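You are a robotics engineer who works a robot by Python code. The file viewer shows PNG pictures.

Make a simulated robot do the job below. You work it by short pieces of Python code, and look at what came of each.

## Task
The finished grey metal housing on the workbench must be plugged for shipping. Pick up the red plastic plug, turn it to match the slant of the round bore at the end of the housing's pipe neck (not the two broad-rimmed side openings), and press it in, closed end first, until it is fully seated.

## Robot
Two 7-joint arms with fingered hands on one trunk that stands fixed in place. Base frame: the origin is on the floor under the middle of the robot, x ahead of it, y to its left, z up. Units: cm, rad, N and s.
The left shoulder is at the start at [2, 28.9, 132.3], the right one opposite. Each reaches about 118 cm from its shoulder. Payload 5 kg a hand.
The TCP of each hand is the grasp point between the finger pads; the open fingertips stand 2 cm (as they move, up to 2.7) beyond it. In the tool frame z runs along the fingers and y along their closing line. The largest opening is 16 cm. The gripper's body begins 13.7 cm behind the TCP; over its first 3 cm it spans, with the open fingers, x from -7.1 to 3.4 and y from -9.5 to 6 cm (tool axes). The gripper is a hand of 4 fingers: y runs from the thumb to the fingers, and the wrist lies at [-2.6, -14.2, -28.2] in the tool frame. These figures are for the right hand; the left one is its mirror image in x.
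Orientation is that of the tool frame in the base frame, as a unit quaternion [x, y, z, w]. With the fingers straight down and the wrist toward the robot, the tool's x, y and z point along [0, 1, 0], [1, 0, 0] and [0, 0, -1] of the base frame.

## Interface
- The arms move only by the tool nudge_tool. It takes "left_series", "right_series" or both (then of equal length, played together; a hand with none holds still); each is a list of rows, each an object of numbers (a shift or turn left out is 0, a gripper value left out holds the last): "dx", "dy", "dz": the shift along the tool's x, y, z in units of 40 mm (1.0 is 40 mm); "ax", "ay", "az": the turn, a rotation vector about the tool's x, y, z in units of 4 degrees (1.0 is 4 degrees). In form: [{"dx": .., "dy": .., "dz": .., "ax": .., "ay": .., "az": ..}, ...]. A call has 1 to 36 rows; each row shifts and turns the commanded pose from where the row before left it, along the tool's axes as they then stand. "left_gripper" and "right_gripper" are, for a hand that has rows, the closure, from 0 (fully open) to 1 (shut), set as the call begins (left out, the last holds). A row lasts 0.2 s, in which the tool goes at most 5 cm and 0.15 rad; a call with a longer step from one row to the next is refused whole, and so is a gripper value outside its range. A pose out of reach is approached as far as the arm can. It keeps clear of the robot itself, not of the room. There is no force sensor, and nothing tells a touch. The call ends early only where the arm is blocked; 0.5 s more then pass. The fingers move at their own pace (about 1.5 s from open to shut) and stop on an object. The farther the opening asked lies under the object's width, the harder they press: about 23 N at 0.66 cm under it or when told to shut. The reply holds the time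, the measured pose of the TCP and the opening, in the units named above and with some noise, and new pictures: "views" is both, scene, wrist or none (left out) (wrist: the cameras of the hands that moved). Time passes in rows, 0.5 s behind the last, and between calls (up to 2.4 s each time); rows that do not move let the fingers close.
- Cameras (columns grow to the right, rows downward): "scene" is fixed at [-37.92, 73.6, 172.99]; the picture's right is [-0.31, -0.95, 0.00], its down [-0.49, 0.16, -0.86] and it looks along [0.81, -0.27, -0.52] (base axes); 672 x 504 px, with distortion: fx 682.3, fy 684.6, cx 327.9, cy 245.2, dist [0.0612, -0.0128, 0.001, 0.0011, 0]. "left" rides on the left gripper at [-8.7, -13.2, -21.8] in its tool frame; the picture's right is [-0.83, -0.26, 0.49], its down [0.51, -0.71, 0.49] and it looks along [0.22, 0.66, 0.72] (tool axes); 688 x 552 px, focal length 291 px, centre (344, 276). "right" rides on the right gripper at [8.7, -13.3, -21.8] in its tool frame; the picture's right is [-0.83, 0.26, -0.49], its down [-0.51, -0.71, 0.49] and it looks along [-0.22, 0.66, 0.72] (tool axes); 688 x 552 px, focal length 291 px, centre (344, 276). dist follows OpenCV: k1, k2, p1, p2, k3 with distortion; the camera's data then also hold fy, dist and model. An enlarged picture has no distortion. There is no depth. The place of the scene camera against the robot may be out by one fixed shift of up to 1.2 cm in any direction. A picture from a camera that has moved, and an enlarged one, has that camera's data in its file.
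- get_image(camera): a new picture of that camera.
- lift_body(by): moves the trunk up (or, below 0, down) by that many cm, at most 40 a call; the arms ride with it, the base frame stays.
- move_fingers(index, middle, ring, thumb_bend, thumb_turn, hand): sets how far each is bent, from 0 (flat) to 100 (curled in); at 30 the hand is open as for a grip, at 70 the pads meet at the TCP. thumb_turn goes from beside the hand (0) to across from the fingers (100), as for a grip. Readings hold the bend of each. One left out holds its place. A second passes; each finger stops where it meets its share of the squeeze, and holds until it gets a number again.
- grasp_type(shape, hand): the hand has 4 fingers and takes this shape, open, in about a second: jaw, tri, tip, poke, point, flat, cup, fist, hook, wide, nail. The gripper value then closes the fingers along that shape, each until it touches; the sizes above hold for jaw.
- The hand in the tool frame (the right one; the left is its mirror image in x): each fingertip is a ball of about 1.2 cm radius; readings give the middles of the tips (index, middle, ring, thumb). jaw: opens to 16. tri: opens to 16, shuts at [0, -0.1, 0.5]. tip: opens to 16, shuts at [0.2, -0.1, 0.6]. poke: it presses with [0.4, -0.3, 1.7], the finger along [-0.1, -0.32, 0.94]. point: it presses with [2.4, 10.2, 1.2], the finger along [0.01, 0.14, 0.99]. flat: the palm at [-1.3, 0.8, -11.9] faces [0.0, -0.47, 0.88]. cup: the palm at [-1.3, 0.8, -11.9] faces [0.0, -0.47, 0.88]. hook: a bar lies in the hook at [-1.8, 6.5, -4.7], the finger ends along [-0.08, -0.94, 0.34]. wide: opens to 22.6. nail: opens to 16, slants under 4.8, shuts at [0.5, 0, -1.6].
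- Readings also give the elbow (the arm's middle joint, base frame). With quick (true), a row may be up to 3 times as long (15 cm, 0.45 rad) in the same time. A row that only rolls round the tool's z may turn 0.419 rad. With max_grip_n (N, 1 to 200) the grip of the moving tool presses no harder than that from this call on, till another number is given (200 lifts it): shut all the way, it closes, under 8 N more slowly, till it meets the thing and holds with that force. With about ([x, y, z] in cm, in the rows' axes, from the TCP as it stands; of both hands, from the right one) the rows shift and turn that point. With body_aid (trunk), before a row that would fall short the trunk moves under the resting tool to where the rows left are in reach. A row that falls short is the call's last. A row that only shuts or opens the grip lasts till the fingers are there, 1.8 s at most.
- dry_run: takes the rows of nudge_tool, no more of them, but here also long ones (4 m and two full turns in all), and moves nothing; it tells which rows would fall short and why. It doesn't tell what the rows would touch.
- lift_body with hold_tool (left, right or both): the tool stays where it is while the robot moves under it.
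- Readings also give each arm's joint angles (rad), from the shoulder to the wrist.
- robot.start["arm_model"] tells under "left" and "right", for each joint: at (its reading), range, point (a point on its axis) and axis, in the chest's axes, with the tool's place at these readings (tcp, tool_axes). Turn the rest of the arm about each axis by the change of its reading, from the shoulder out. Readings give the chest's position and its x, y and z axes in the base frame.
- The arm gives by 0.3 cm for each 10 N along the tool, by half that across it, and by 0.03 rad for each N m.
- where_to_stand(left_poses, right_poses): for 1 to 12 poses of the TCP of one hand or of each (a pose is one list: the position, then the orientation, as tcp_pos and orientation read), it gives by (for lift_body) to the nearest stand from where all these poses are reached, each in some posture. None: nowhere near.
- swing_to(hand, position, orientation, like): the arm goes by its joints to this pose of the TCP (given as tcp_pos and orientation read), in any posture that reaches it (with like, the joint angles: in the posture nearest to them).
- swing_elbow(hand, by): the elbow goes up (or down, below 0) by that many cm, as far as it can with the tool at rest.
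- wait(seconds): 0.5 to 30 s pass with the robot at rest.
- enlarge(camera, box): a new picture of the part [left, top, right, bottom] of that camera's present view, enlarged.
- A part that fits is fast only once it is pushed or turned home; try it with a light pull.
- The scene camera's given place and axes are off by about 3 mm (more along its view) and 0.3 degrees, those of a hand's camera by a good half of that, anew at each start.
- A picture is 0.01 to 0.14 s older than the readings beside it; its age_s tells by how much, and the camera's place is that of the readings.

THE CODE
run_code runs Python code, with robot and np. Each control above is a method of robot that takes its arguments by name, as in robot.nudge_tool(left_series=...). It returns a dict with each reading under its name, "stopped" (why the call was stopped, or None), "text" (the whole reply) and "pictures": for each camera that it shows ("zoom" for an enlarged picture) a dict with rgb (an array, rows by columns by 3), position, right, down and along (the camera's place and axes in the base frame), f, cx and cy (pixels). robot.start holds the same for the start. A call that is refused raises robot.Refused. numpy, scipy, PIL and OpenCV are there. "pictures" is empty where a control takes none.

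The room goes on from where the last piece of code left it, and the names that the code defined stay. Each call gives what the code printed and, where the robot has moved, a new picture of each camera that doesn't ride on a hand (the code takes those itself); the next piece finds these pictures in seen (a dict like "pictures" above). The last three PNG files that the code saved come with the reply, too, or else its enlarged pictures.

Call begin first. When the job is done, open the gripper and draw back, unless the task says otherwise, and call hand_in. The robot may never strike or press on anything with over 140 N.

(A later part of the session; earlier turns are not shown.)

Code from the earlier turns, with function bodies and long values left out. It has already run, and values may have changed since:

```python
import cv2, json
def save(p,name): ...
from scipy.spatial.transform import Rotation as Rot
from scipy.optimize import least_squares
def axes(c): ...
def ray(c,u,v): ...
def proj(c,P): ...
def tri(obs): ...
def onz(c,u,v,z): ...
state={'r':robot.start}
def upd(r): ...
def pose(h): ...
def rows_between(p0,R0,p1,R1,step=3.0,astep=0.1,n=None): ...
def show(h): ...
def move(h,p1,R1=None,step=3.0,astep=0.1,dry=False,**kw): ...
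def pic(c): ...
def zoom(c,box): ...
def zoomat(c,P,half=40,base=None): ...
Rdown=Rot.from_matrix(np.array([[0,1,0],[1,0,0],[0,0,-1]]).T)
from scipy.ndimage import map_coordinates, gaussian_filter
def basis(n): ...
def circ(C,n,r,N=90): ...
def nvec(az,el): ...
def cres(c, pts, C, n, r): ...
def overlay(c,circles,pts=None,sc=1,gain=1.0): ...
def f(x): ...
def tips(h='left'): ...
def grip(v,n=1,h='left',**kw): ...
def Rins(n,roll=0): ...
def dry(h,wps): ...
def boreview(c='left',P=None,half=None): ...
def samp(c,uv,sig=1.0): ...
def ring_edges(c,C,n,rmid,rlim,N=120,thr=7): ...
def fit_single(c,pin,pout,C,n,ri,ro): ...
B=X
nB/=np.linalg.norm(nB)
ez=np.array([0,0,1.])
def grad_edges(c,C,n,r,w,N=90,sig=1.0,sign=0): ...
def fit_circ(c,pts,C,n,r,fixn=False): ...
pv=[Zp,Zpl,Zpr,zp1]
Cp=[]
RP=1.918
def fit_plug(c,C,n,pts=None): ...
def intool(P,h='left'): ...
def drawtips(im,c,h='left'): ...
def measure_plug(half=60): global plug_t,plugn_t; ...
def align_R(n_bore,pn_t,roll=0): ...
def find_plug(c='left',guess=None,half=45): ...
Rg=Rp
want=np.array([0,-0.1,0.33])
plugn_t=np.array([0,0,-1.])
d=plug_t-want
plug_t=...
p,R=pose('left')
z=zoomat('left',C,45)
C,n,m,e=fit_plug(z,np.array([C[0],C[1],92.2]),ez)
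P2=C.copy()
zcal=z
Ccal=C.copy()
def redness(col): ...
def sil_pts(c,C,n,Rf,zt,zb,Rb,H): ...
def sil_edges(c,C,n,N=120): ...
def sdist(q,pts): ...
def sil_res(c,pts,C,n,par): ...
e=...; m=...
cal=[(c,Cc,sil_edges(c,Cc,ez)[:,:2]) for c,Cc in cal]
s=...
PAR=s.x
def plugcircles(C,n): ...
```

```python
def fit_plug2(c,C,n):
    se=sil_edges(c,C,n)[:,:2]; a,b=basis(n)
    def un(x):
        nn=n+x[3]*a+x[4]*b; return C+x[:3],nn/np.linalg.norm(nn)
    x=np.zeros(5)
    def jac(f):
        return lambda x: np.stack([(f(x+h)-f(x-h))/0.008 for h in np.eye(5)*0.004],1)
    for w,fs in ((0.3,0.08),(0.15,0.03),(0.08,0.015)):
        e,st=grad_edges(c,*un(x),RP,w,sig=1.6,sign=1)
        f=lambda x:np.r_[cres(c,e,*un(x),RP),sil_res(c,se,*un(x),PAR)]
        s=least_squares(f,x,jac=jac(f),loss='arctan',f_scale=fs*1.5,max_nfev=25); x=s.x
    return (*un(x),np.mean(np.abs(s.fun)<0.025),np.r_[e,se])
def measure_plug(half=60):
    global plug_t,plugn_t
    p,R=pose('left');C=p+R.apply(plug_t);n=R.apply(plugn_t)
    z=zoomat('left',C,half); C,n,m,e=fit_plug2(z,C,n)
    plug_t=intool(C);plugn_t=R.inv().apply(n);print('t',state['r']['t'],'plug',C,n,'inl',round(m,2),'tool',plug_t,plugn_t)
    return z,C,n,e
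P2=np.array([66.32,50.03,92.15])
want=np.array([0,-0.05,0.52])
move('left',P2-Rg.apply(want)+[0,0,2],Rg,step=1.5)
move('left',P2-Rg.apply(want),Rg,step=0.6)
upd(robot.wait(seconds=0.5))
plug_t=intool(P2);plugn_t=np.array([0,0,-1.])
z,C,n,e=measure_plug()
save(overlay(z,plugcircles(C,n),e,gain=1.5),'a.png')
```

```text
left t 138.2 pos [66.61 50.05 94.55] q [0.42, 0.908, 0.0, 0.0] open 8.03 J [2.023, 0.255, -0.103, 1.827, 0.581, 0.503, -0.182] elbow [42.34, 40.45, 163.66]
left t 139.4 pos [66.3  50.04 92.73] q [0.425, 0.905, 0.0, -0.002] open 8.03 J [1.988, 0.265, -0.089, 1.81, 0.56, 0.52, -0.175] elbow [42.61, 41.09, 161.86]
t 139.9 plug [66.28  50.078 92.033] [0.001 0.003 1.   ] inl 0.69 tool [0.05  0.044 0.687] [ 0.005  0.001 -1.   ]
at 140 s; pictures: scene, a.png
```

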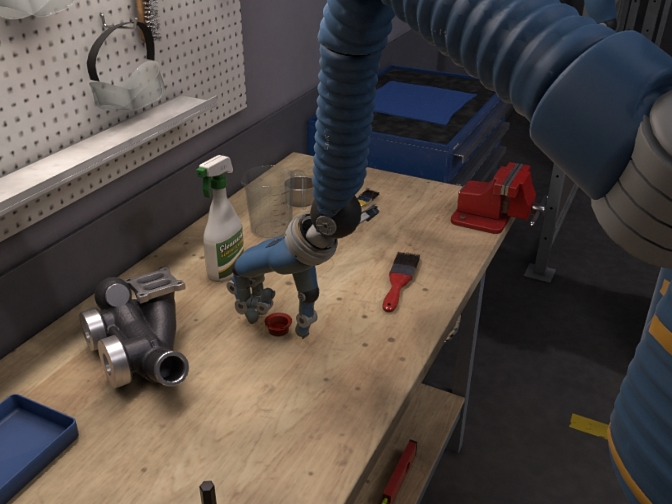

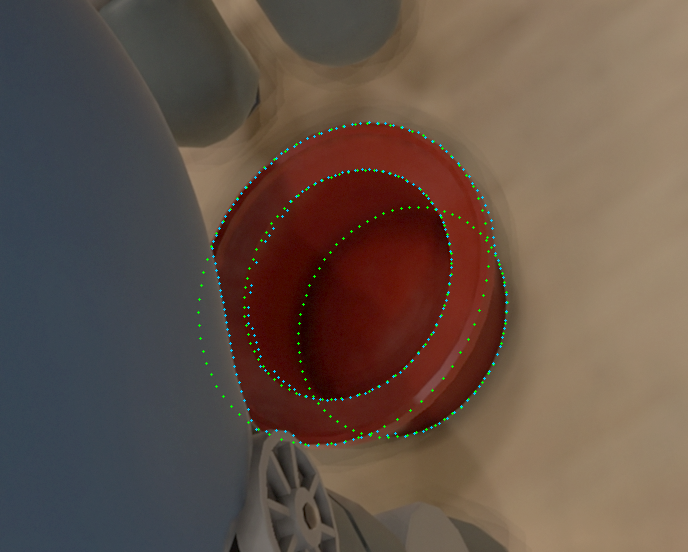

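```python
upd(robot.nudge_tool(left_series=[dict(dx=0.03/4,dz=0.18/4),{},{}]));show('left')
plug_t=intool(C)
grip(0.62,n=3,max_grip_n=7)
z,C,n,e=measure_plug()
grip(0.735,n=5)
upd(robot.wait(seconds=0.5));tips()
z,C,n,e=measure_plug()
upd(robot.nudge_tool(left_series=[dict(dz=-0.5/4)]*2));show('left')
for k in range(4):
    z,C,n,e=measure_plug();upd(robot.wait(seconds=3));tips()
z,C,n,e=measure_plug()
save(overlay(z,plugcircles(C,n),e,gain=1.5),'a.png')
save(overlay(zoomat('right',C,30),[],gain=1.5),'b.png')
save(overlay(zoomat('scene',C,45),[],gain=1.5),'c.png')
```

```text
left t 140.6 pos [66.27 50.01 92.57] q [0.425, 0.905, 0.0, -0.002] open 8.03 J [1.983, 0.269, -0.087, 1.81, 0.555, 0.524, -0.173] elbow [42.66, 41.1, 161.46]
tri open 6.11 bend [55.0, 55.0, 95.0, 55.0, 100.0] tips [[-1.46, 4.12, 0.64], [1.53, 4.33, 0.59], [4.46, -1.13, -8.69], [0.03, -4.45, 0.55]]
t 142.0 plug [66.302 50.033 92.058] [0. 0. 1.] inl 0.65 tool [-0.004  0.04   0.522] [ 0.004 -0.001 -1.   ]
tri open 4.49 bend [59.0, 59.0, 100.0, 59.0, 100.0] tips [[-1.53, 3.39, 0.68], [1.62, 3.41, 0.61], [4.48, -0.82, -10.17], [0.04, -3.63, 0.52]]
tri open 4.49 bend [59.0, 59.0, 100.0, 59.0, 100.0] tips [[-1.53, 3.39, 0.68], [1.62, 3.41, 0.61], [4.56, -0.75, -10.34], [0.04, -3.63, 0.52]]
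t 144.6 plug [66.105 49.963 92.115] [-0.     0.009  1.   ] inl 0.57 tool [ 0.067 -0.156  0.466] [ 0.011  0.004 -1.   ]
left t 145.4 pos [66.28 50.16 93.73] q [0.425, 0.905, 0.0, -0.001] open 4.49 J [2.005, 0.264, -0.094, 1.824, 0.562, 0.517, -0.176] elbow [42.42, 40.9, 162.67]
t 145.4 plug [66.145 49.963 93.274] [-0.01   0.015  1.   ] inl 0.58 tool [-0.066 -0.229  0.456] [ 0.02   0.001 -1.   ]
tri open 4.49 bend [59.0, 59.0, 100.0, 59.0, 100.0] tips [[-1.53, 3.39, 0.68], [1.62, 3.41, 0.61], [4.56, -0.75, -10.34], [0.04, -3.63, 0.52]]
t 148.4 plug [66.159 49.973 93.274] [-0.011  0.015  1.   ] inl 0.58 tool [-0.076 -0.219  0.456] [ 0.022 -0.001 -1.   ]
tri open 4.4 bend [59.0, 59.0, 100.0, 59.0, 100.0] tips [[-1.59, 3.4, 0.72], [1.62, 3.41, 0.61], [4.61, -0.59, -10.45], [0.04, -3.63, 0.52]]
t 151.4 plug [66.178 50.018 93.234] [ 0.008 -0.009  1.   ] inl 0.55 tool [-0.047 -0.183  0.496] [-0.009 -0.002 -1.   ]
tri open 4.41 bend [59.0, 59.0, 100.0, 59.0, 100.0] tips [[-1.59, 3.4, 0.72], [1.62, 3.41, 0.61], [4.61, -0.59, -10.45], [0.04, -3.63, 0.52]]
t 154.4 plug [66.166 49.982 93.275] [ 0.011 -0.011  1.   ] inl 0.57 tool [-0.074 -0.207  0.455] [-0.011 -0.    -1.   ]
tri open 4.61 bend [59.0, 59.0, 100.0, 58.0, 100.0] tips [[-1.51, 3.34, 0.58], [1.62, 3.41, 0.61], [4.61, -0.59, -10.45], [-0.11, -3.72, 0.38]]
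t 157.4 plug [66.192 49.966 93.318] [0.022 0.    1.   ] inl 0.6 tool [-0.096 -0.205  0.412] [-0.01   0.015 -1.   ]
at 157 s; pictures: scene, a.png, b.png, c.png
```

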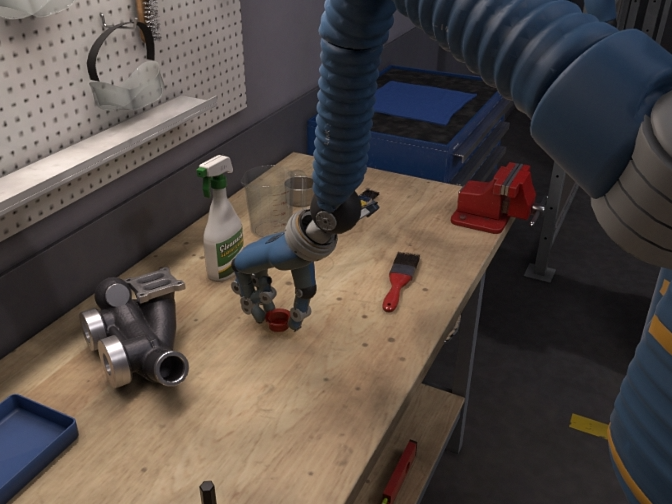

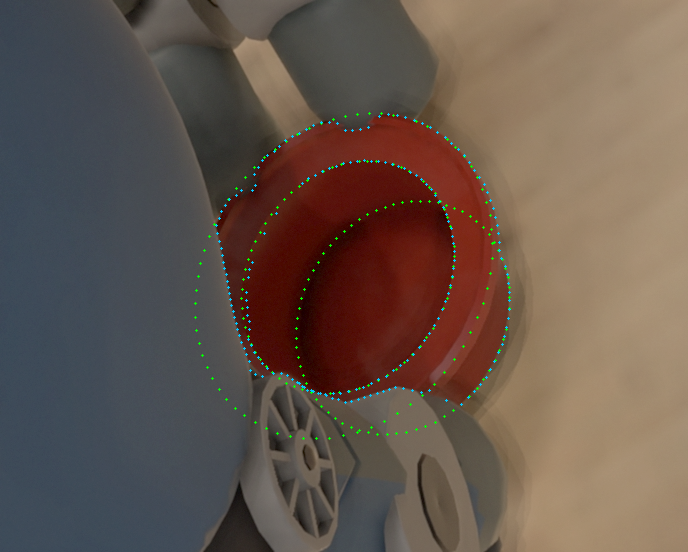

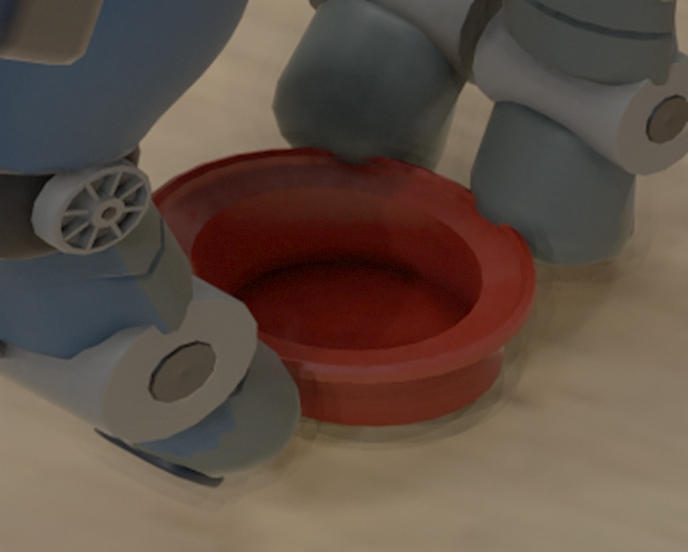

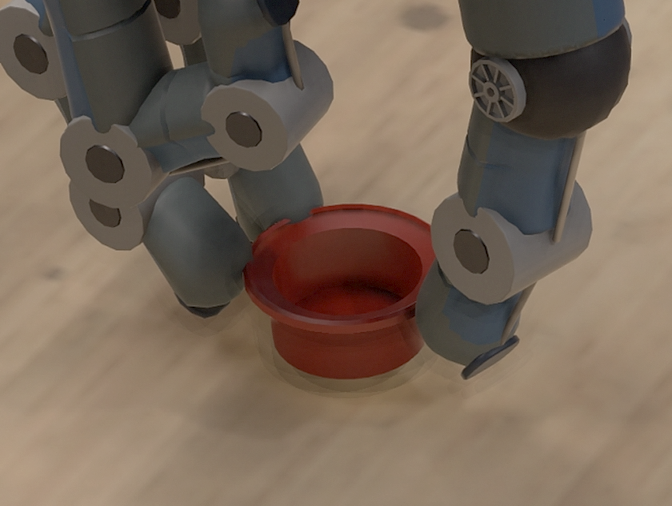

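```python
Ri=Rins(nB); yt=Ri.apply([0,1,0])
W1=B+5.5*nB-13*yt
dry('left',[([60,52,98],Rg),(W1,Ri),(B+5.5*nB,Ri),(B,Ri)])
move('left',[60,52,98],Rg,step=1.5)
z,C,n,e=measure_plug()
if state['r']['left_opening']>4.2 and abs(plug_t[2]-0.45)<0.25:
    move('left',W1,Ri,step=1.5,astep=0.07)
    z,C,n,e=measure_plug();tips()
save(overlay(z,plugcircles(C,n),e,gain=1.5),'a.png')
save(pic('left'),'b.png')
```

```text
7 every row is in reach
left fingertips at the last pose, as now bent (base frame): [[52.4, 75.0, 98.3], [51.0, 74.5, 95.6], [41.6, 67.4, 98.2], [53.7, 67.9, 97.1]]
left t 159.1 pos [59.9  51.87 97.88] q [0.421, 0.907, 0.004, 0.005] open 4.59 J [2.143, 0.358, -0.134, 2.033, 0.443, 0.627, -0.147] elbow [38.81, 44.89, 167.14]
t 159.1 plug [59.802 51.924 97.476] [ 0.001 -0.007  1.   ] inl 0.69 tool [ 0.107 -0.045  0.403] [-0.011  0.008 -1.   ]
left t 164.8 pos [ 51.54  57.74 100.14] q [-0.129, 0.855, 0.074, 0.496] open 4.59 J [1.606, 0.838, 0.398, 2.187, 0.332, 1.84, 1.002] elbow [32.93, 61.43, 145.15]
t 164.8 plug [51.956 57.529 99.968] [-0.828 -0.242  0.505] inl 0.63 tool [-0.017 -0.324  0.377] [-0.01   0.012 -1.   ]
tri open 4.59 bend [59.0, 59.0, 100.0, 58.0, 100.0] tips [[-1.51, 3.34, 0.58], [1.62, 3.41, 0.61], [4.61, -0.59, -10.45], [-0.06, -3.72, 0.39]]
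at 165 s; pictures: scene, a.png, b.png
```

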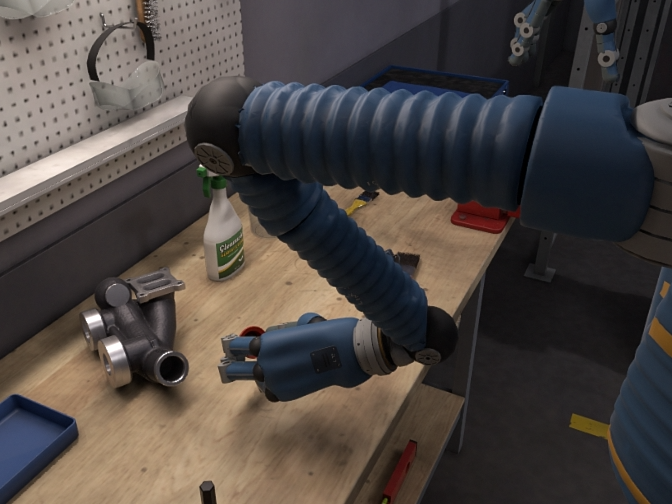

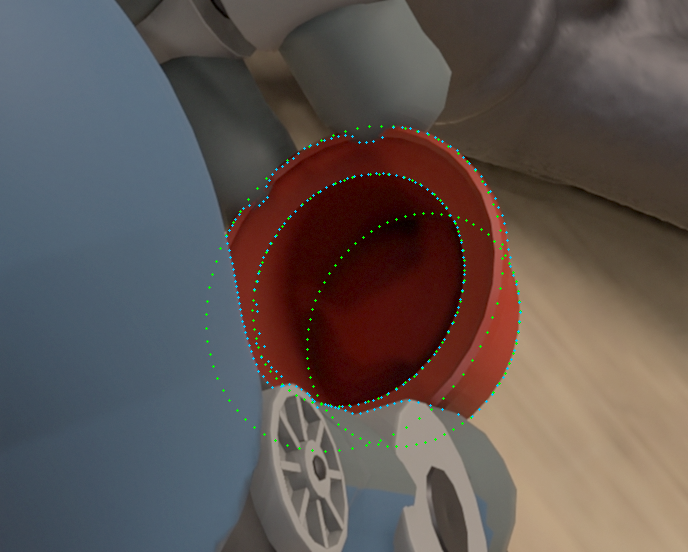

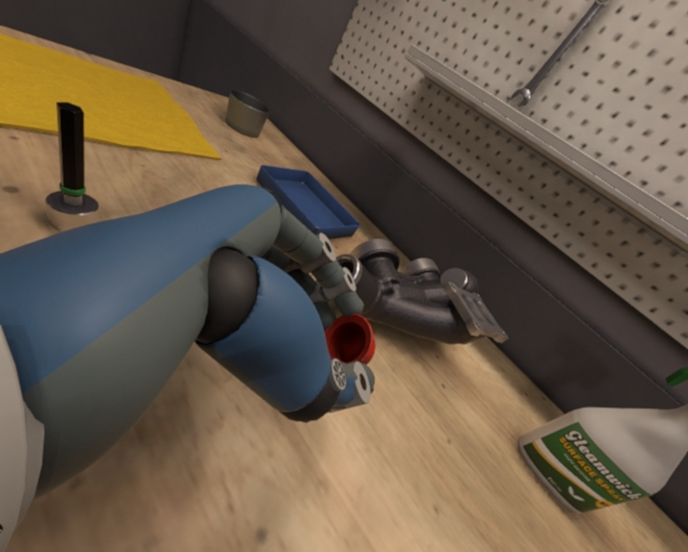

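```python
upd(robot.wait(seconds=0.5))
def camtool():
    b=pic('left');p,R=pose('left'); return R.inv().apply(b['position']-p),(R.inv()*Rot.from_matrix(axes(b).T))
cpos,crot=camtool();print(cpos,crot.as_matrix().T)
def toolcam(c):
    d=dict(c);M=crot.as_matrix().T; d.update(position=cpos,right=M[0],down=M[1],along=M[2]);return d
def measure_plug(half=60,z=None):
    global plug_t,plugn_t
    if z is None:
        p,R=pose('left'); z=zoomat('left',p+R.apply(plug_t),half)
    zt=toolcam(z); plug_t,plugn_t,m,e=fit_plug2(zt,plug_t,plugn_t)
    print('t',state['r']['t'],'inl',round(m,2),'plug in tool',plug_t,plugn_t)
    return z,zt,e
z,zt,e=measure_plug()
Ri=align_R(nB,plugn_t)
move('left',B+6*nB-Ri.apply(plug_t),Ri,step=1.5)
Rr=Rot.from_euler('z',55,degrees=True)*Rdown*Rot.from_euler('x',-10,degrees=True)
dry('right',[([78,24,116],Rr)])
upd(robot.wait(seconds=0.5))
z=zoomat('left',B+3*nB,62); z,zt,e=measure_plug(z=z)
im=overlay(z,[(B,nB,2.21),(B,nB,2.73)],gain=1.5); save(im,'a.png')
```

```text
[ -8.615 -13.489 -21.976] [[-0.835 -0.259  0.486]
 [ 0.506 -0.709  0.492]
 [ 0.217  0.656  0.723]]
t 165.3 inl 0.62 plug in tool [-0.007 -0.33   0.371] [-0.013  0.014 -1.   ]
left t 167.7 pos [ 46.77  69.93 100.51] q [-0.129, 0.849, 0.082, 0.506] open 4.59 J [1.782, 1.059, 0.108, 2.168, 0.089, 1.691, 0.983] elbow [24.52, 67.64, 148.37]
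3 every row is in reach
right fingertips at the last pose, as now bent (base frame): [[82.2, 32.0, 117.1], [84.7, 30.4, 117.0], [87.1, 28.8, 117.6], [72.7, 16.5, 114.1]]
t 168.2 inl 0.61 plug in tool [-0.024 -0.359  0.324] [-0.005  0.015 -1.   ]
at 168 s; pictures: scene, a.png
```

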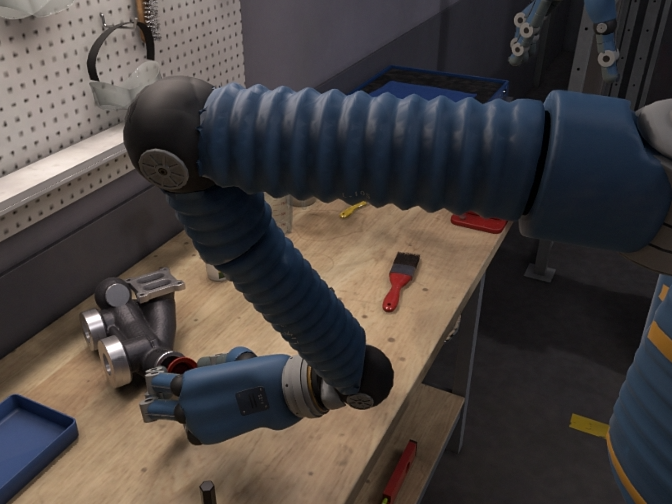

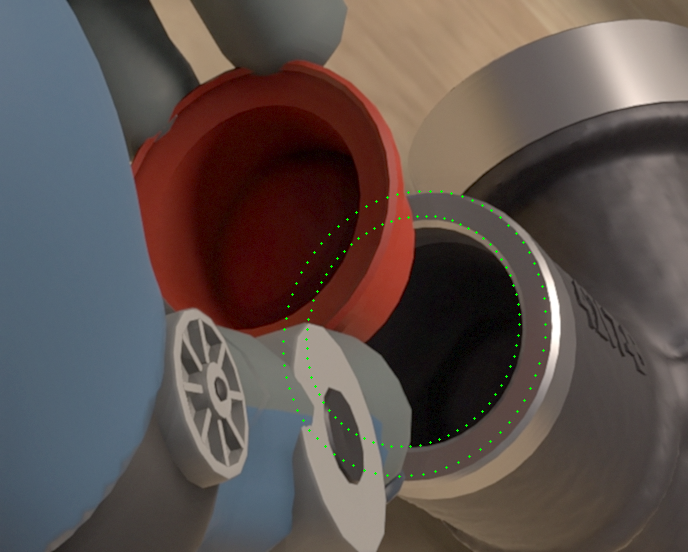

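```python
move('right',[78,24,116],Rr)
upd(robot.wait(seconds=0.5))
RO=2.728;RI=2.212
def fit_bore(c,C,n,fixn=True):
    for it,fs in enumerate((0.08,0.03,0.015)):
        pi_=ring_edges(c,C,n,2.47,2.0); po=ring_edges(c,C,n,2.47,2.95)
        def keep(pts):
            # drop points whose ring middle is hidden by plug or finger
            out=[]
            q0=proj(c,C)[0]; mid=proj(c,circ(C,n,2.47,360)); am=np.arctan2(*(mid-q0).T[::-1])
            col=samp(c,mid); ok=(redness(col)<0.2)&(col[:,0]>=col[:,1]-0.5)
            for q in pts:
                j=np.argmin(np.abs(np.angle(np.exp(1j*(am-np.arctan2(*(q-q0)[::-1]))))))
                if ok[j]: out.append(q)
            return np.array(out)
        pi_,po=keep(pi_),keep(po); C0=C.copy()
        f=lambda x:np.r_[cres(c,pi_,C0+x,n,RI),cres(c,po,C0+x,n,RO)]
        s=least_squares(f,np.zeros(3),jac=lambda x:np.stack([(f(x+h)-f(x-h))/0.008 for h in np.eye(3)*0.004],1),loss='arctan',f_scale=fs*1.5,max_nfev=30);C=C0+s.x
    return C,np.sum(np.abs(s.fun)<0.02),np.r_[pi_,po]
def rel(cam='left',half=62,name='a.png',refit=True):
    p,R=pose('left');C=p+R.apply(plug_t);n=R.apply(plugn_t)
    z=zoomat(cam,(B+C)/2,half)
    C,n,m,e=fit_plug2(z,C,n); Bc,k,eb=fit_bore(z,B,nB)
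    A=Rins(nB).inv()
    print(cam,'inl',round(m,2),k,'plug',C,'bore',Bc,'| rim-bore',A.apply(C-Bc),'tip-bore',A.apply(C-PAR[4]*n-Bc),'n',A.apply(n))
    save(overlay(z,plugcircles(C,n)+[(Bc,nB,RI),(Bc,nB,RO)],np.r_[e,eb],gain=1.5),name)
    return z,C,n,Bc
o=rel('left')
save(pic('right'),'c.png')
o2=rel('right',40,'b.png')
```

```text
right t 171.5 pos [ 77.91  23.9  115.96] q [0.3, 0.95, 0.083, 0.027] open 15.97 J [1.712, 0.04, 1.21, 1.189, 1.632, 0.489, -2.871] elbow [46.29, -27.43, 151.79]
left inl 0.6 77 plug [ 47.191  69.955 100.286] bore [52.376 71.232 97.502] | rim-bore [ 0.166  0.297 -6.012] tip-bore [ 0.153  0.301 -4.068] n [ 0.007 -0.002 -1.   ]
right inl 0.24 43 plug [46.508 72.717 98.685] bore [52.349 70.86  97.785] | rim-bore [ 1.67   3.486 -4.841] tip-bore [ 1.582  3.577 -2.9  ] n [ 0.045 -0.047 -0.998]
at 172 s; pictures: scene, a.png, c.png, b.png
```

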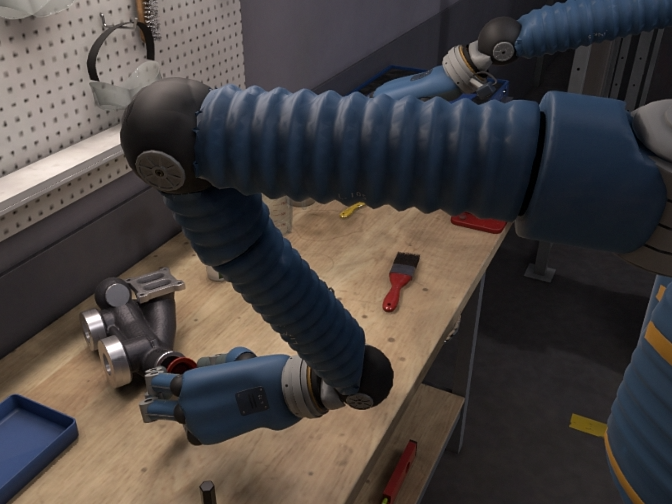

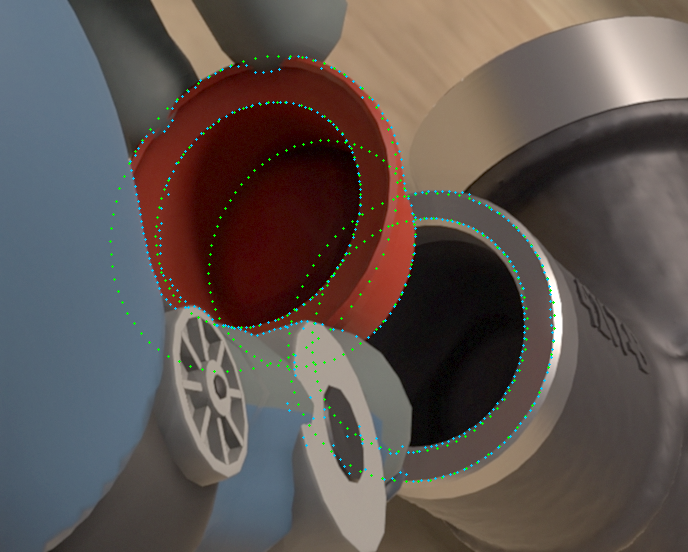

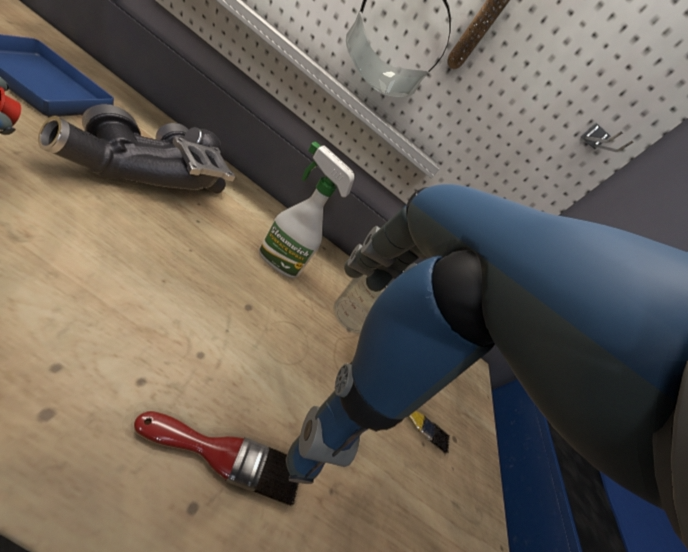

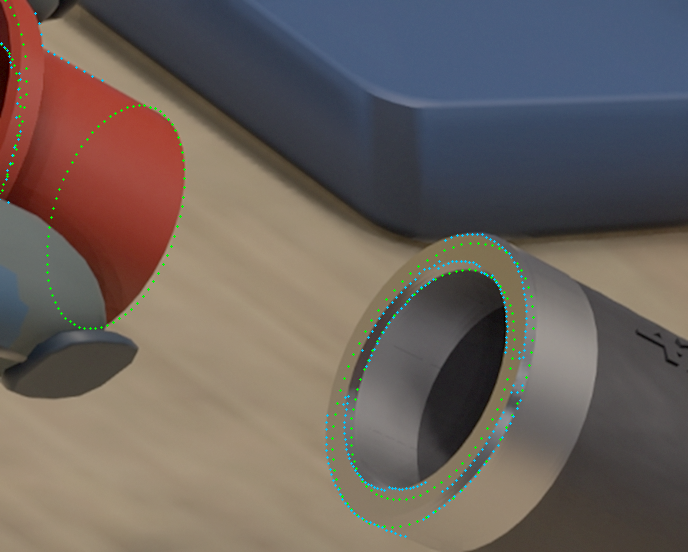

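```python
Rb=Rins(nB)
def shift(d,step=0.6,pad=2,rot=None,**kw):
    # d in the bore frame (x down, y left, z into the bore), relative to the commanded pose
    p,R=pose('left'); dt=R.inv().apply(Rb.apply(d)); k=max(1,int(np.ceil(np.linalg.norm(d)/step)))
    row=dict(dx=dt[0]/4/k,dy=dt[1]/4/k,dz=dt[2]/4/k)
    if rot is not None:
        a=np.degrees(R.inv().apply(Rb.apply(rot)))/4/k; row.update(ax=a[0],ay=a[1],az=a[2])
    r=upd(robot.nudge_tool(left_series=[{a:float(b) for a,b in row.items()}]*k+[{}]*pad,**kw))
    p,R=pose('left'); print('t',r['t'],'TCP in bore frame',Rb.inv().apply(p-B),'rot',np.degrees((Rb.inv()*R).as_rotvec()),'open',r['left_opening'])
shift([-0.1,-0.2,2.4])
move('right',[70,25,116],Rr)
upd(robot.wait(seconds=0.5))
oL=rel('left')
zR=zoomat('right',B+1.5*nB,42)
p,R=pose('left');C=p+R.apply(plug_t);n=R.apply(plugn_t)
save(overlay(zR,plugcircles(C,n)+[(B,nB,RI),(B,nB,RO)],gain=1.3),'b.png');save(zR,'c.png')
```

```text
t 173.5 TCP in bore frame [-0.096  0.092 -3.881] rot [-1.034 -0.897  0.08 ] open 4.59
right t 175.4 pos [ 69.89  24.9  116.11] q [0.298, 0.951, 0.084, 0.024] open 15.97 J [1.82, 0.065, 1.117, 1.456, 1.337, 0.436, -2.419] elbow [45.87, -28.62, 156.85]
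left inl 0.59 39 plug [49.539 70.272 99.253] bore [52.855 71.598 97.065] | rim-bore [-0.177 -0.297 -4.174] tip-bore [-0.196 -0.294 -2.23 ] n [ 0.01  -0.001 -1.   ]
at 176 s; pictures: scene, a.png, b.png, c.png
```

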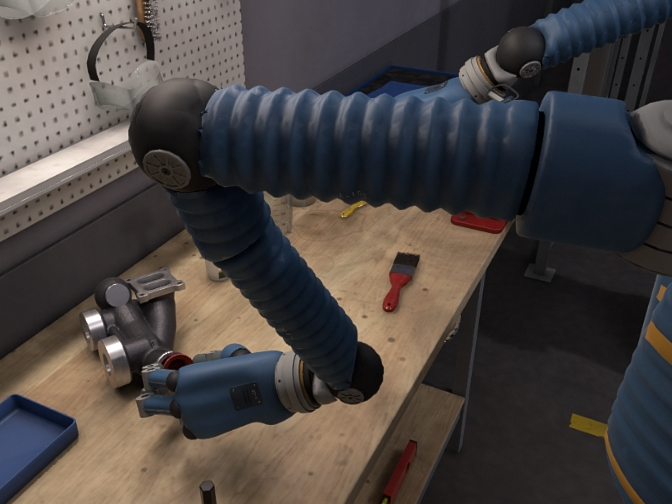

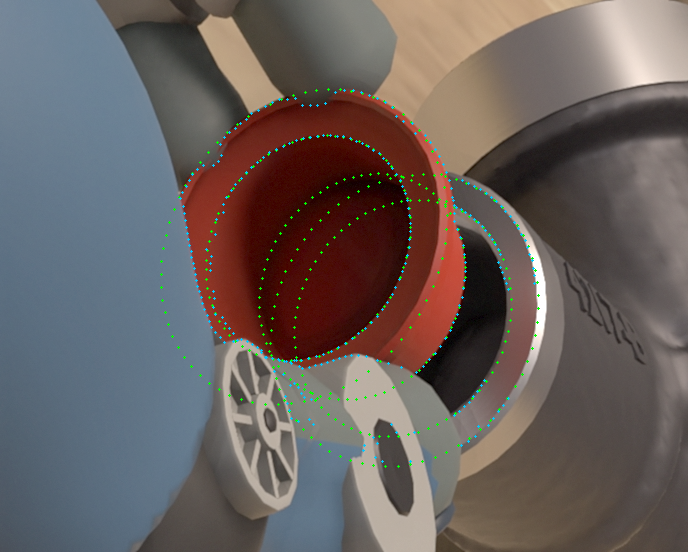

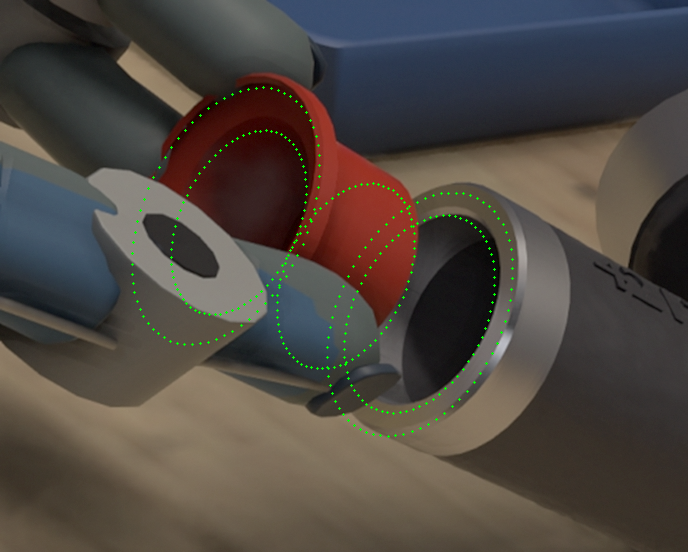

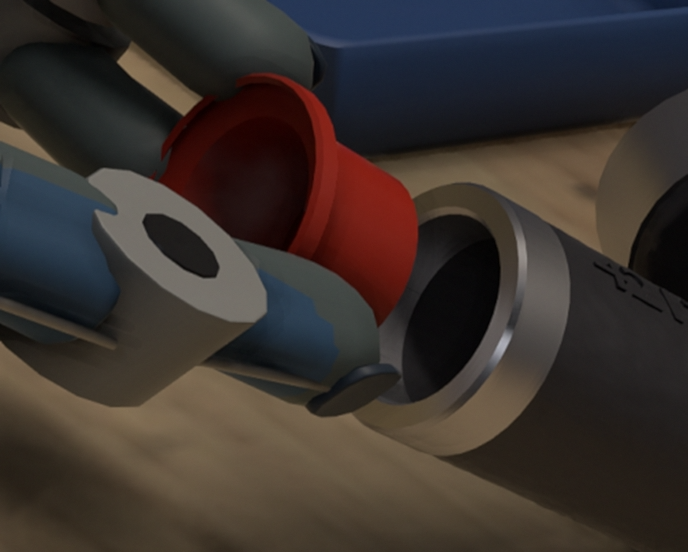

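```python
def numjac(f,k): return lambda x:np.stack([(f(x+h)-f(x-h))/0.008 for h in np.eye(k)*0.004],1)
def perp(c,P):
    v=P-c['position'];v/=np.linalg.norm(v);a,b=basis(v);return np.array([a,b])
def edge_cloud(c,thr=2.2):
    from scipy.ndimage import distance_transform_edt
    g=np.clip(255*(c['rgb']/255.)**(1/1.4),0,255).astype(np.uint8); g=cv2.GaussianBlur(g,(0,0),1.3)
    ed=cv2.Canny(g,10,22,L2gradient=True); return ed,distance_transform_edt(ed==0)
def shift_fit(c,P,circles,rng=0.45):
    ed,dt=edge_cloud(c); T=perp(c,P); pts=np.concatenate([circ(C,n,r,200) for C,n,r in circles]); best=None
    def cost(x):
        uv=proj(c,pts+x@T); d=map_coordinates(dt,[uv[:,1]-.5,uv[:,0]-.5],order=1,mode='nearest'); return np.mean(1-np.exp(-d**2/4))
    g=np.arange(-rng,rng+.001,0.02); cs=[(cost(np.array([a,b])),a,b) for a in g for b in g]; _,a,b=min(cs)
    g=np.arange(-.02,.021,0.005); m,a,b=min([(cost(np.array([a+i,b+j])),a+i,b+j) for i in g for j in g])
    return np.array([a,b])@T,m
def rel2(zL,zR):
    p,R=pose('left');C=p+R.apply(plug_t);n=R.apply(plugn_t); A=[];y=[];ims=[]
    for z in (zL,zR):
        sb,mb=shift_fit(z,B,[(B,nB,RI),(B,nB,RO)]); sp,mp=shift_fit(z,C,plugcircles(C,n))
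        T=perp(z,(B+C)/2); A.append(T); y.append(T@(sp-sb)); print('bore shift',Rb.inv().apply(sb),round(mb,2),'plug shift',Rb.inv().apply(sp),round(mp,2))
        ims.append(overlay(z,plugcircles(C+sp,n)+[(B+sb,nB,RI),(B+sb,nB,RO)],gain=1.4))
    A=np.concatenate(A);y=np.concatenate(y);d=np.linalg.lstsq(A,y,rcond=None)[0]
    r=Rb.inv().apply(C-B+d); nn=Rb.inv().apply(n)
    print('resid',A@d-y,'rim-bore',r,'tip-bore',r-PAR[4]*nn,'n',nn)
    save(ims[0],'a.png');save(ims[1],'b.png'); return r
measure_plug(z=oL[0])
rr=rel2(oL[0],zR)
```

```text
t 175.9 inl 0.61 plug in tool [-0.025 -0.359  0.327] [-0.005  0.017 -1.   ]
bore shift [-0.085 -0.204  0.137] 0.62 plug shift [-0.045  0.008  0.012] 0.46
bore shift [-0.189  0.076  0.026] 0.4 plug shift [-0.24   0.137 -0.039] 0.59
resid [-0.001  0.015  0.006 -0.014] rim-bore [-0.024  0.061 -3.449] tip-bore [-0.039  0.064 -1.504] n [ 0.008 -0.002 -1.   ]
at 176 s; pictures: a.png, b.png
```

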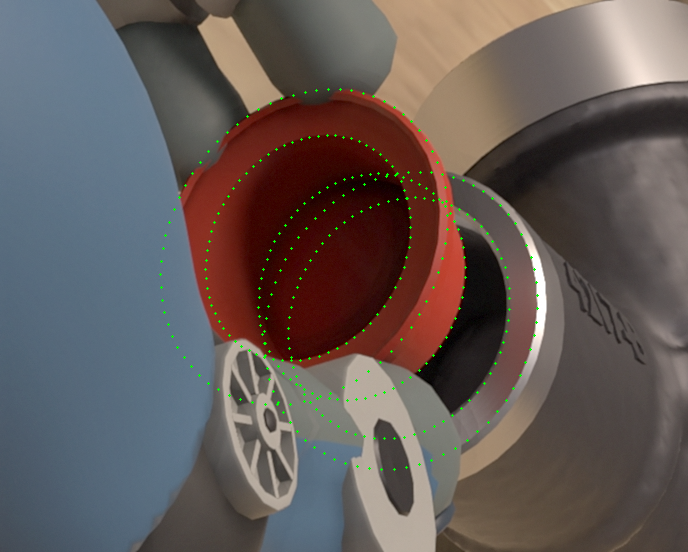

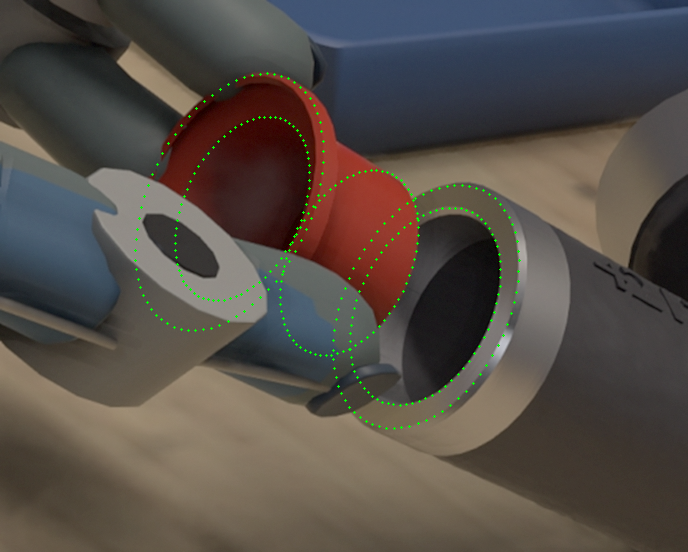

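```python
shift([0.04,-0.06,1.25],step=0.45)
upd(robot.wait(seconds=0.5))
def look():
    zL=zoomat('left',B+1.0*nB,55); zR=zoomat('right',B+1.0*nB,38)
    measure_plug(z=zL); r=rel2(zL,zR); return zL,zR,r
zL,zR,rr=look()
```

```text
t 177.1 TCP in bore frame [-0.067  0.011 -2.743] rot [-1.04  -0.741  0.103] open 4.59
t 177.6 inl 0.55 plug in tool [-0.024 -0.353  0.33 ] [-0.007  0.015 -1.   ]
bore shift [-0.088 -0.117  0.096] 0.59 plug shift [-0.064  0.027  0.008] 0.47
bore shift [-0.203  0.088  0.017] 0.46 plug shift [-0.243  0.093  0.044] 0.61
resid [-0.     0.009  0.004 -0.008] rim-bore [ 0.037 -0.015 -2.192] tip-bore [ 0.026 -0.009 -0.247] n [ 0.005 -0.003 -1.   ]
at 178 s; pictures: scene, a.png, b.png
```

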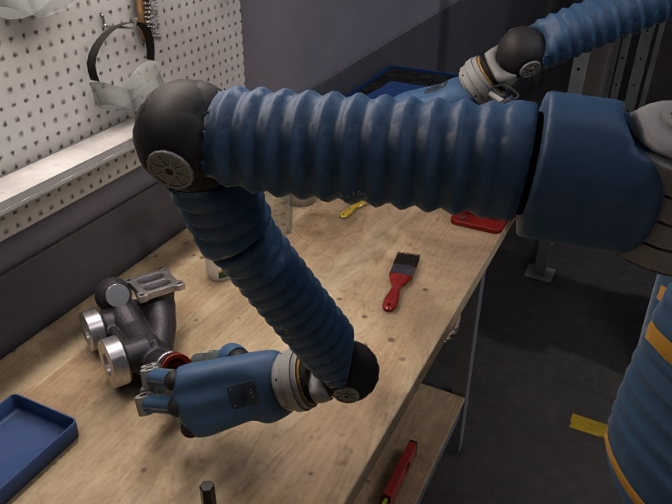

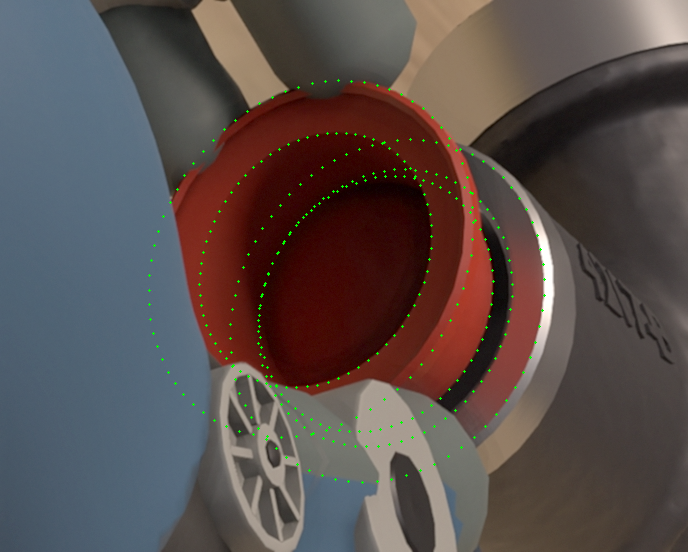

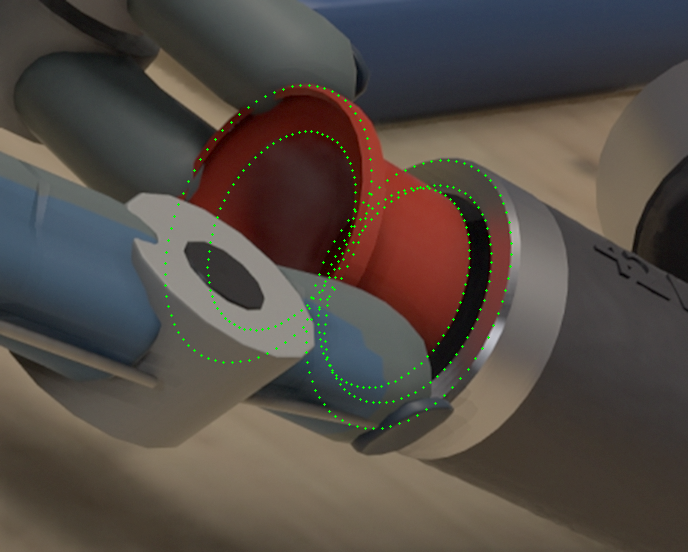

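```python
shift([-0.02,0.0,0.9],step=0.2)
upd(robot.wait(seconds=0.5));tips()
zL,zR,rr=look()
```

```text
t 179.1 TCP in bore frame [-0.049 -0.029 -1.646] rot [-1.132 -0.911  0.138] open 4.58
tri open 4.58 bend [59.0, 59.0, 100.0, 58.0, 100.0] tips [[-1.51, 3.34, 0.58], [1.62, 3.41, 0.61], [4.61, -0.59, -10.45], [-0.06, -3.72, 0.39]]
t 179.6 inl 0.53 plug in tool [-0.032 -0.376  0.344] [ 0.016  0.017 -1.   ]
bore shift [-0.025 -0.221  0.138] 0.65 plug shift [-0.011  0.115 -0.065] 0.54
bore shift [-0.201  0.084  0.022] 0.59 plug shift [-0.275  0.236 -0.176] 0.63
resid [-0.     0.005  0.002 -0.005] rim-bore [ 0.003  0.051 -1.312] tip-bore [-0.056  0.048  0.631] n [ 0.03   0.002 -1.   ]
at 180 s; pictures: scene, a.png, b.png
```

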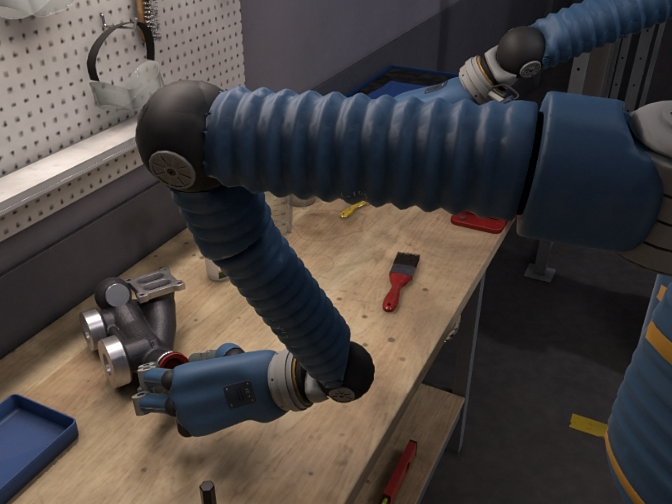

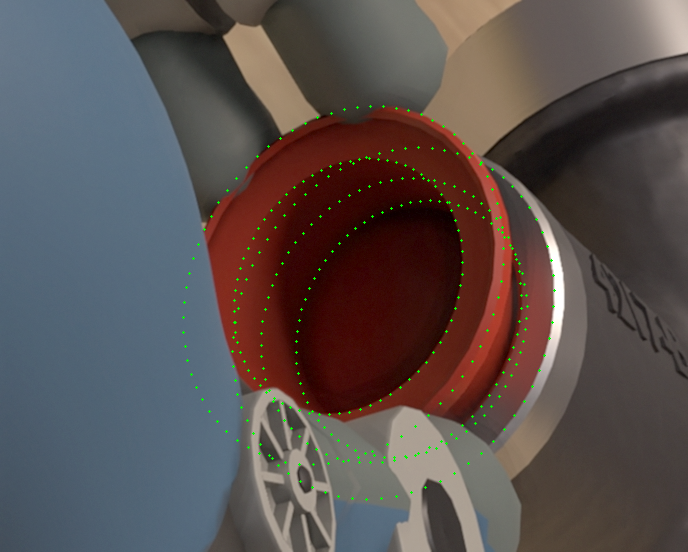

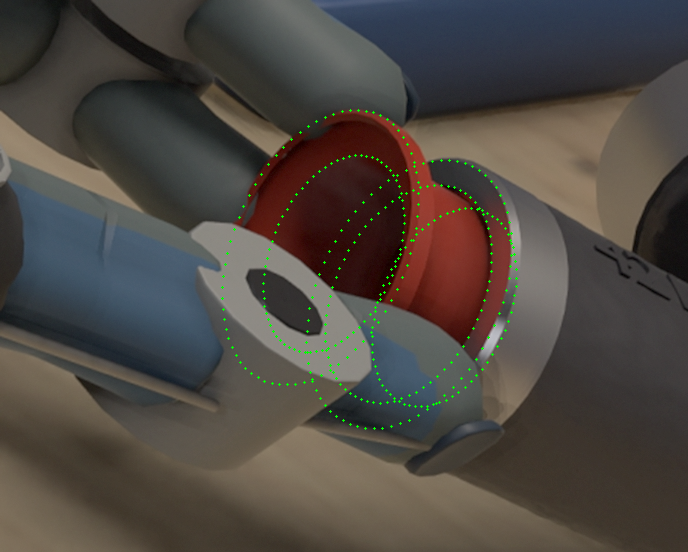

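```python
shift([0,0.0,0.4],step=0.15)
upd(robot.wait(seconds=0.5));tips()
zL,zR,rr=look()
```

```text
t 180.8 TCP in bore frame [-0.021  0.037 -1.368] rot [-0.967 -0.847  0.192] open 4.58
tri open 4.58 bend [59.0, 59.0, 100.0, 58.0, 100.0] tips [[-1.51, 3.34, 0.58], [1.62, 3.41, 0.61], [4.61, -0.59, -10.45], [-0.06, -3.72, 0.39]]
t 181.3 inl 0.53 plug in tool [-0.025 -0.357  0.363] [ 0.001  0.013 -1.   ]
bore shift [-0.119 -0.144  0.128] 0.65 plug shift [-0.081  0.026  0.015] 0.55
bore shift [-0.205  0.087  0.021] 0.62 plug shift [-0.221  0.143 -0.061] 0.65
resid [-0.     0.005  0.002 -0.004] rim-bore [ 0.033 -0.026 -0.966] tip-bore [ 0.006 -0.017  0.979] n [ 0.014 -0.005 -1.   ]
at 181 s; pictures: scene, a.png, b.png
```

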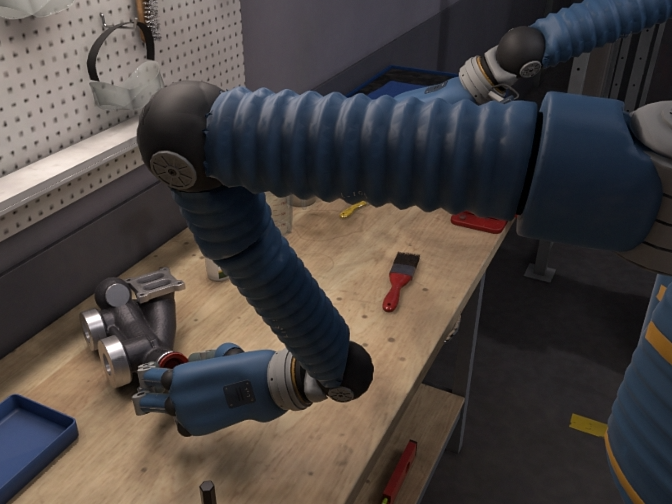

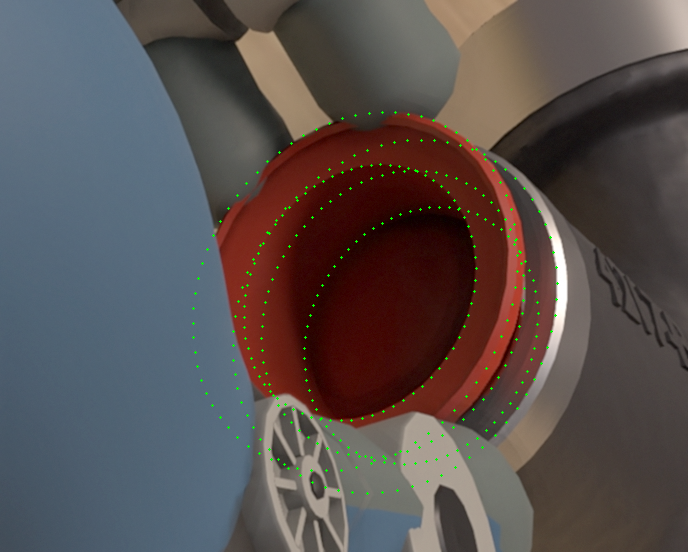

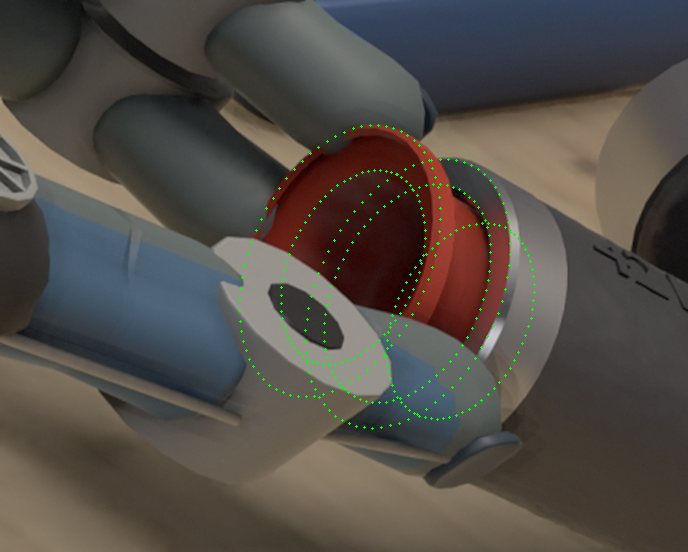

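```python
shift([0,0.0,0.4],step=0.15)
upd(robot.wait(seconds=0.5));tips()
zL,zR,rr=look()
```

```text
t 182.4 TCP in bore frame [-0.039 -0.004 -1.069] rot [-1.04  -0.741  0.103] open 4.55
tri open 4.56 bend [59.0, 59.0, 100.0, 58.0, 100.0] tips [[-1.61, 3.31, 0.59], [1.62, 3.41, 0.61], [4.61, -0.59, -10.45], [-0.15, -3.73, 0.47]]
t 182.9 inl 0.52 plug in tool [-0.099 -0.431  0.297] [ 0.006  0.016 -1.   ]
bore shift [ 0.185  0.156 -0.162] 0.66 plug shift [-0.092  0.027  0.018] 0.54
bore shift [-0.196  0.077  0.029] 0.65 plug shift [-0.251  0.131 -0.015] 0.67
resid [ 0.006 -0.08  -0.034  0.072] rim-bore [-0.548 -0.92  -1.142] tip-bore [-0.586 -0.915  0.803] n [ 0.019 -0.003 -1.   ]
at 183 s; pictures: scene, a.png, b.png
```

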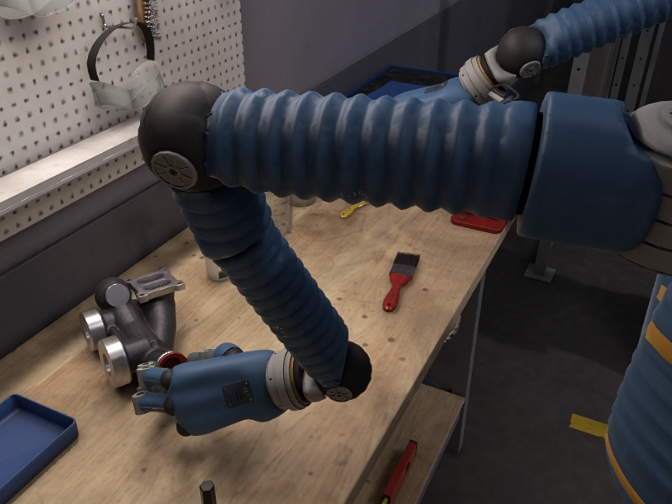

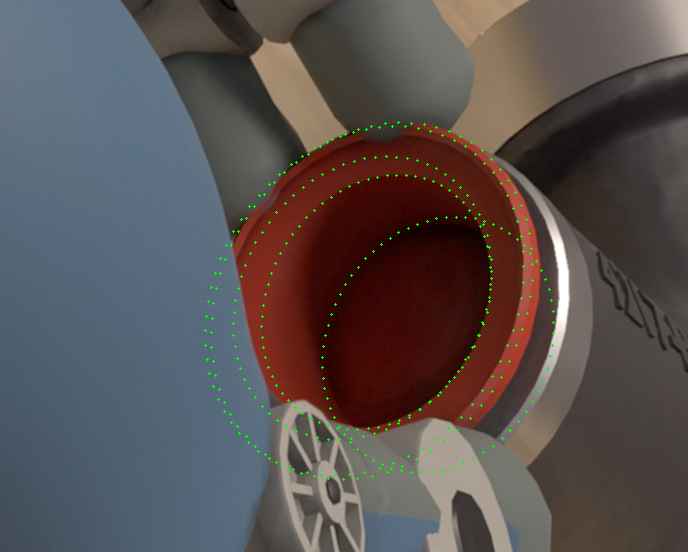

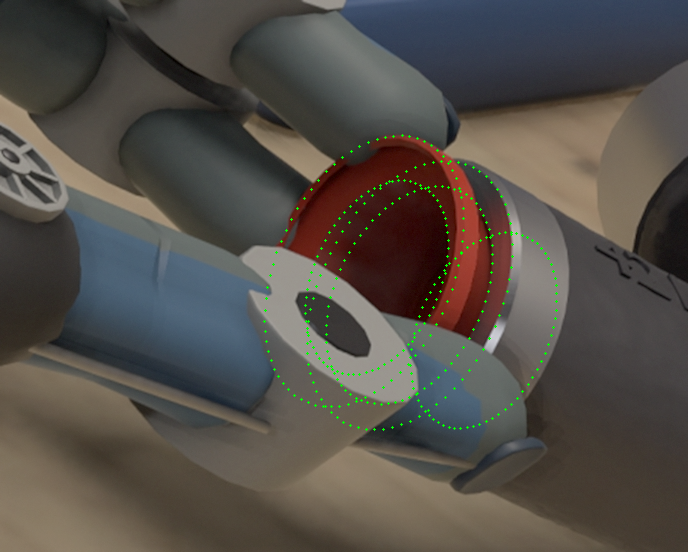

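```python
zref=zoom('right',[0,60,260,268])
shift([0,0.0,0.3],step=0.1)
upd(robot.wait(seconds=0.5));tips()
zL=zoomat('left',B+1.0*nB,55); zR=zoomat('right',B+1.0*nB,38)
measure_plug(z=zL)
SBR=Rb.apply([-0.2,0.085,0.022])
def depth_from(z,sb,lo=-1.2,hi=0.3):
    ed,dt=edge_cloud(z); out=[]
    for d in np.arange(lo,hi,0.01):
        C=B+sb-d*nB; pts=np.r_[circ(C,nB,RP,200),circ(C+PAR[1]*nB,nB,PAR[0],200)]
        uv=proj(z,pts); dd=map_coordinates(dt,[uv[:,1]-.5,uv[:,0]-.5],order=1,mode='nearest'); out.append((np.mean(1-np.exp(-dd**2/6)),d))
    return min(out)
m,d=depth_from(zR,SBR);print('rim depth',d,m)
save(overlay(zR,plugcircles(B+SBR-d*nB,nB)[:2],gain=1.4),'a.png');save(overlay(zL,[],gain=1.4),'b.png')
```

```text
t 184.0 TCP in bore frame [-0.056  0.02  -0.854] rot [-1.04  -0.741  0.103] open 4.56
tri open 4.56 bend [60.0, 59.0, 100.0, 58.0, 100.0] tips [[-1.48, 3.22, 0.59], [1.58, 3.34, 0.62], [4.61, -0.59, -10.45], [-0.15, -3.73, 0.47]]
t 184.5 inl 0.51 plug in tool [-0.057 -0.398  0.319] [ 0.001  0.009 -1.   ]
rim depth -0.4899999999999993 0.5441786058040333
at 185 s; pictures: scene, a.png, b.png
```

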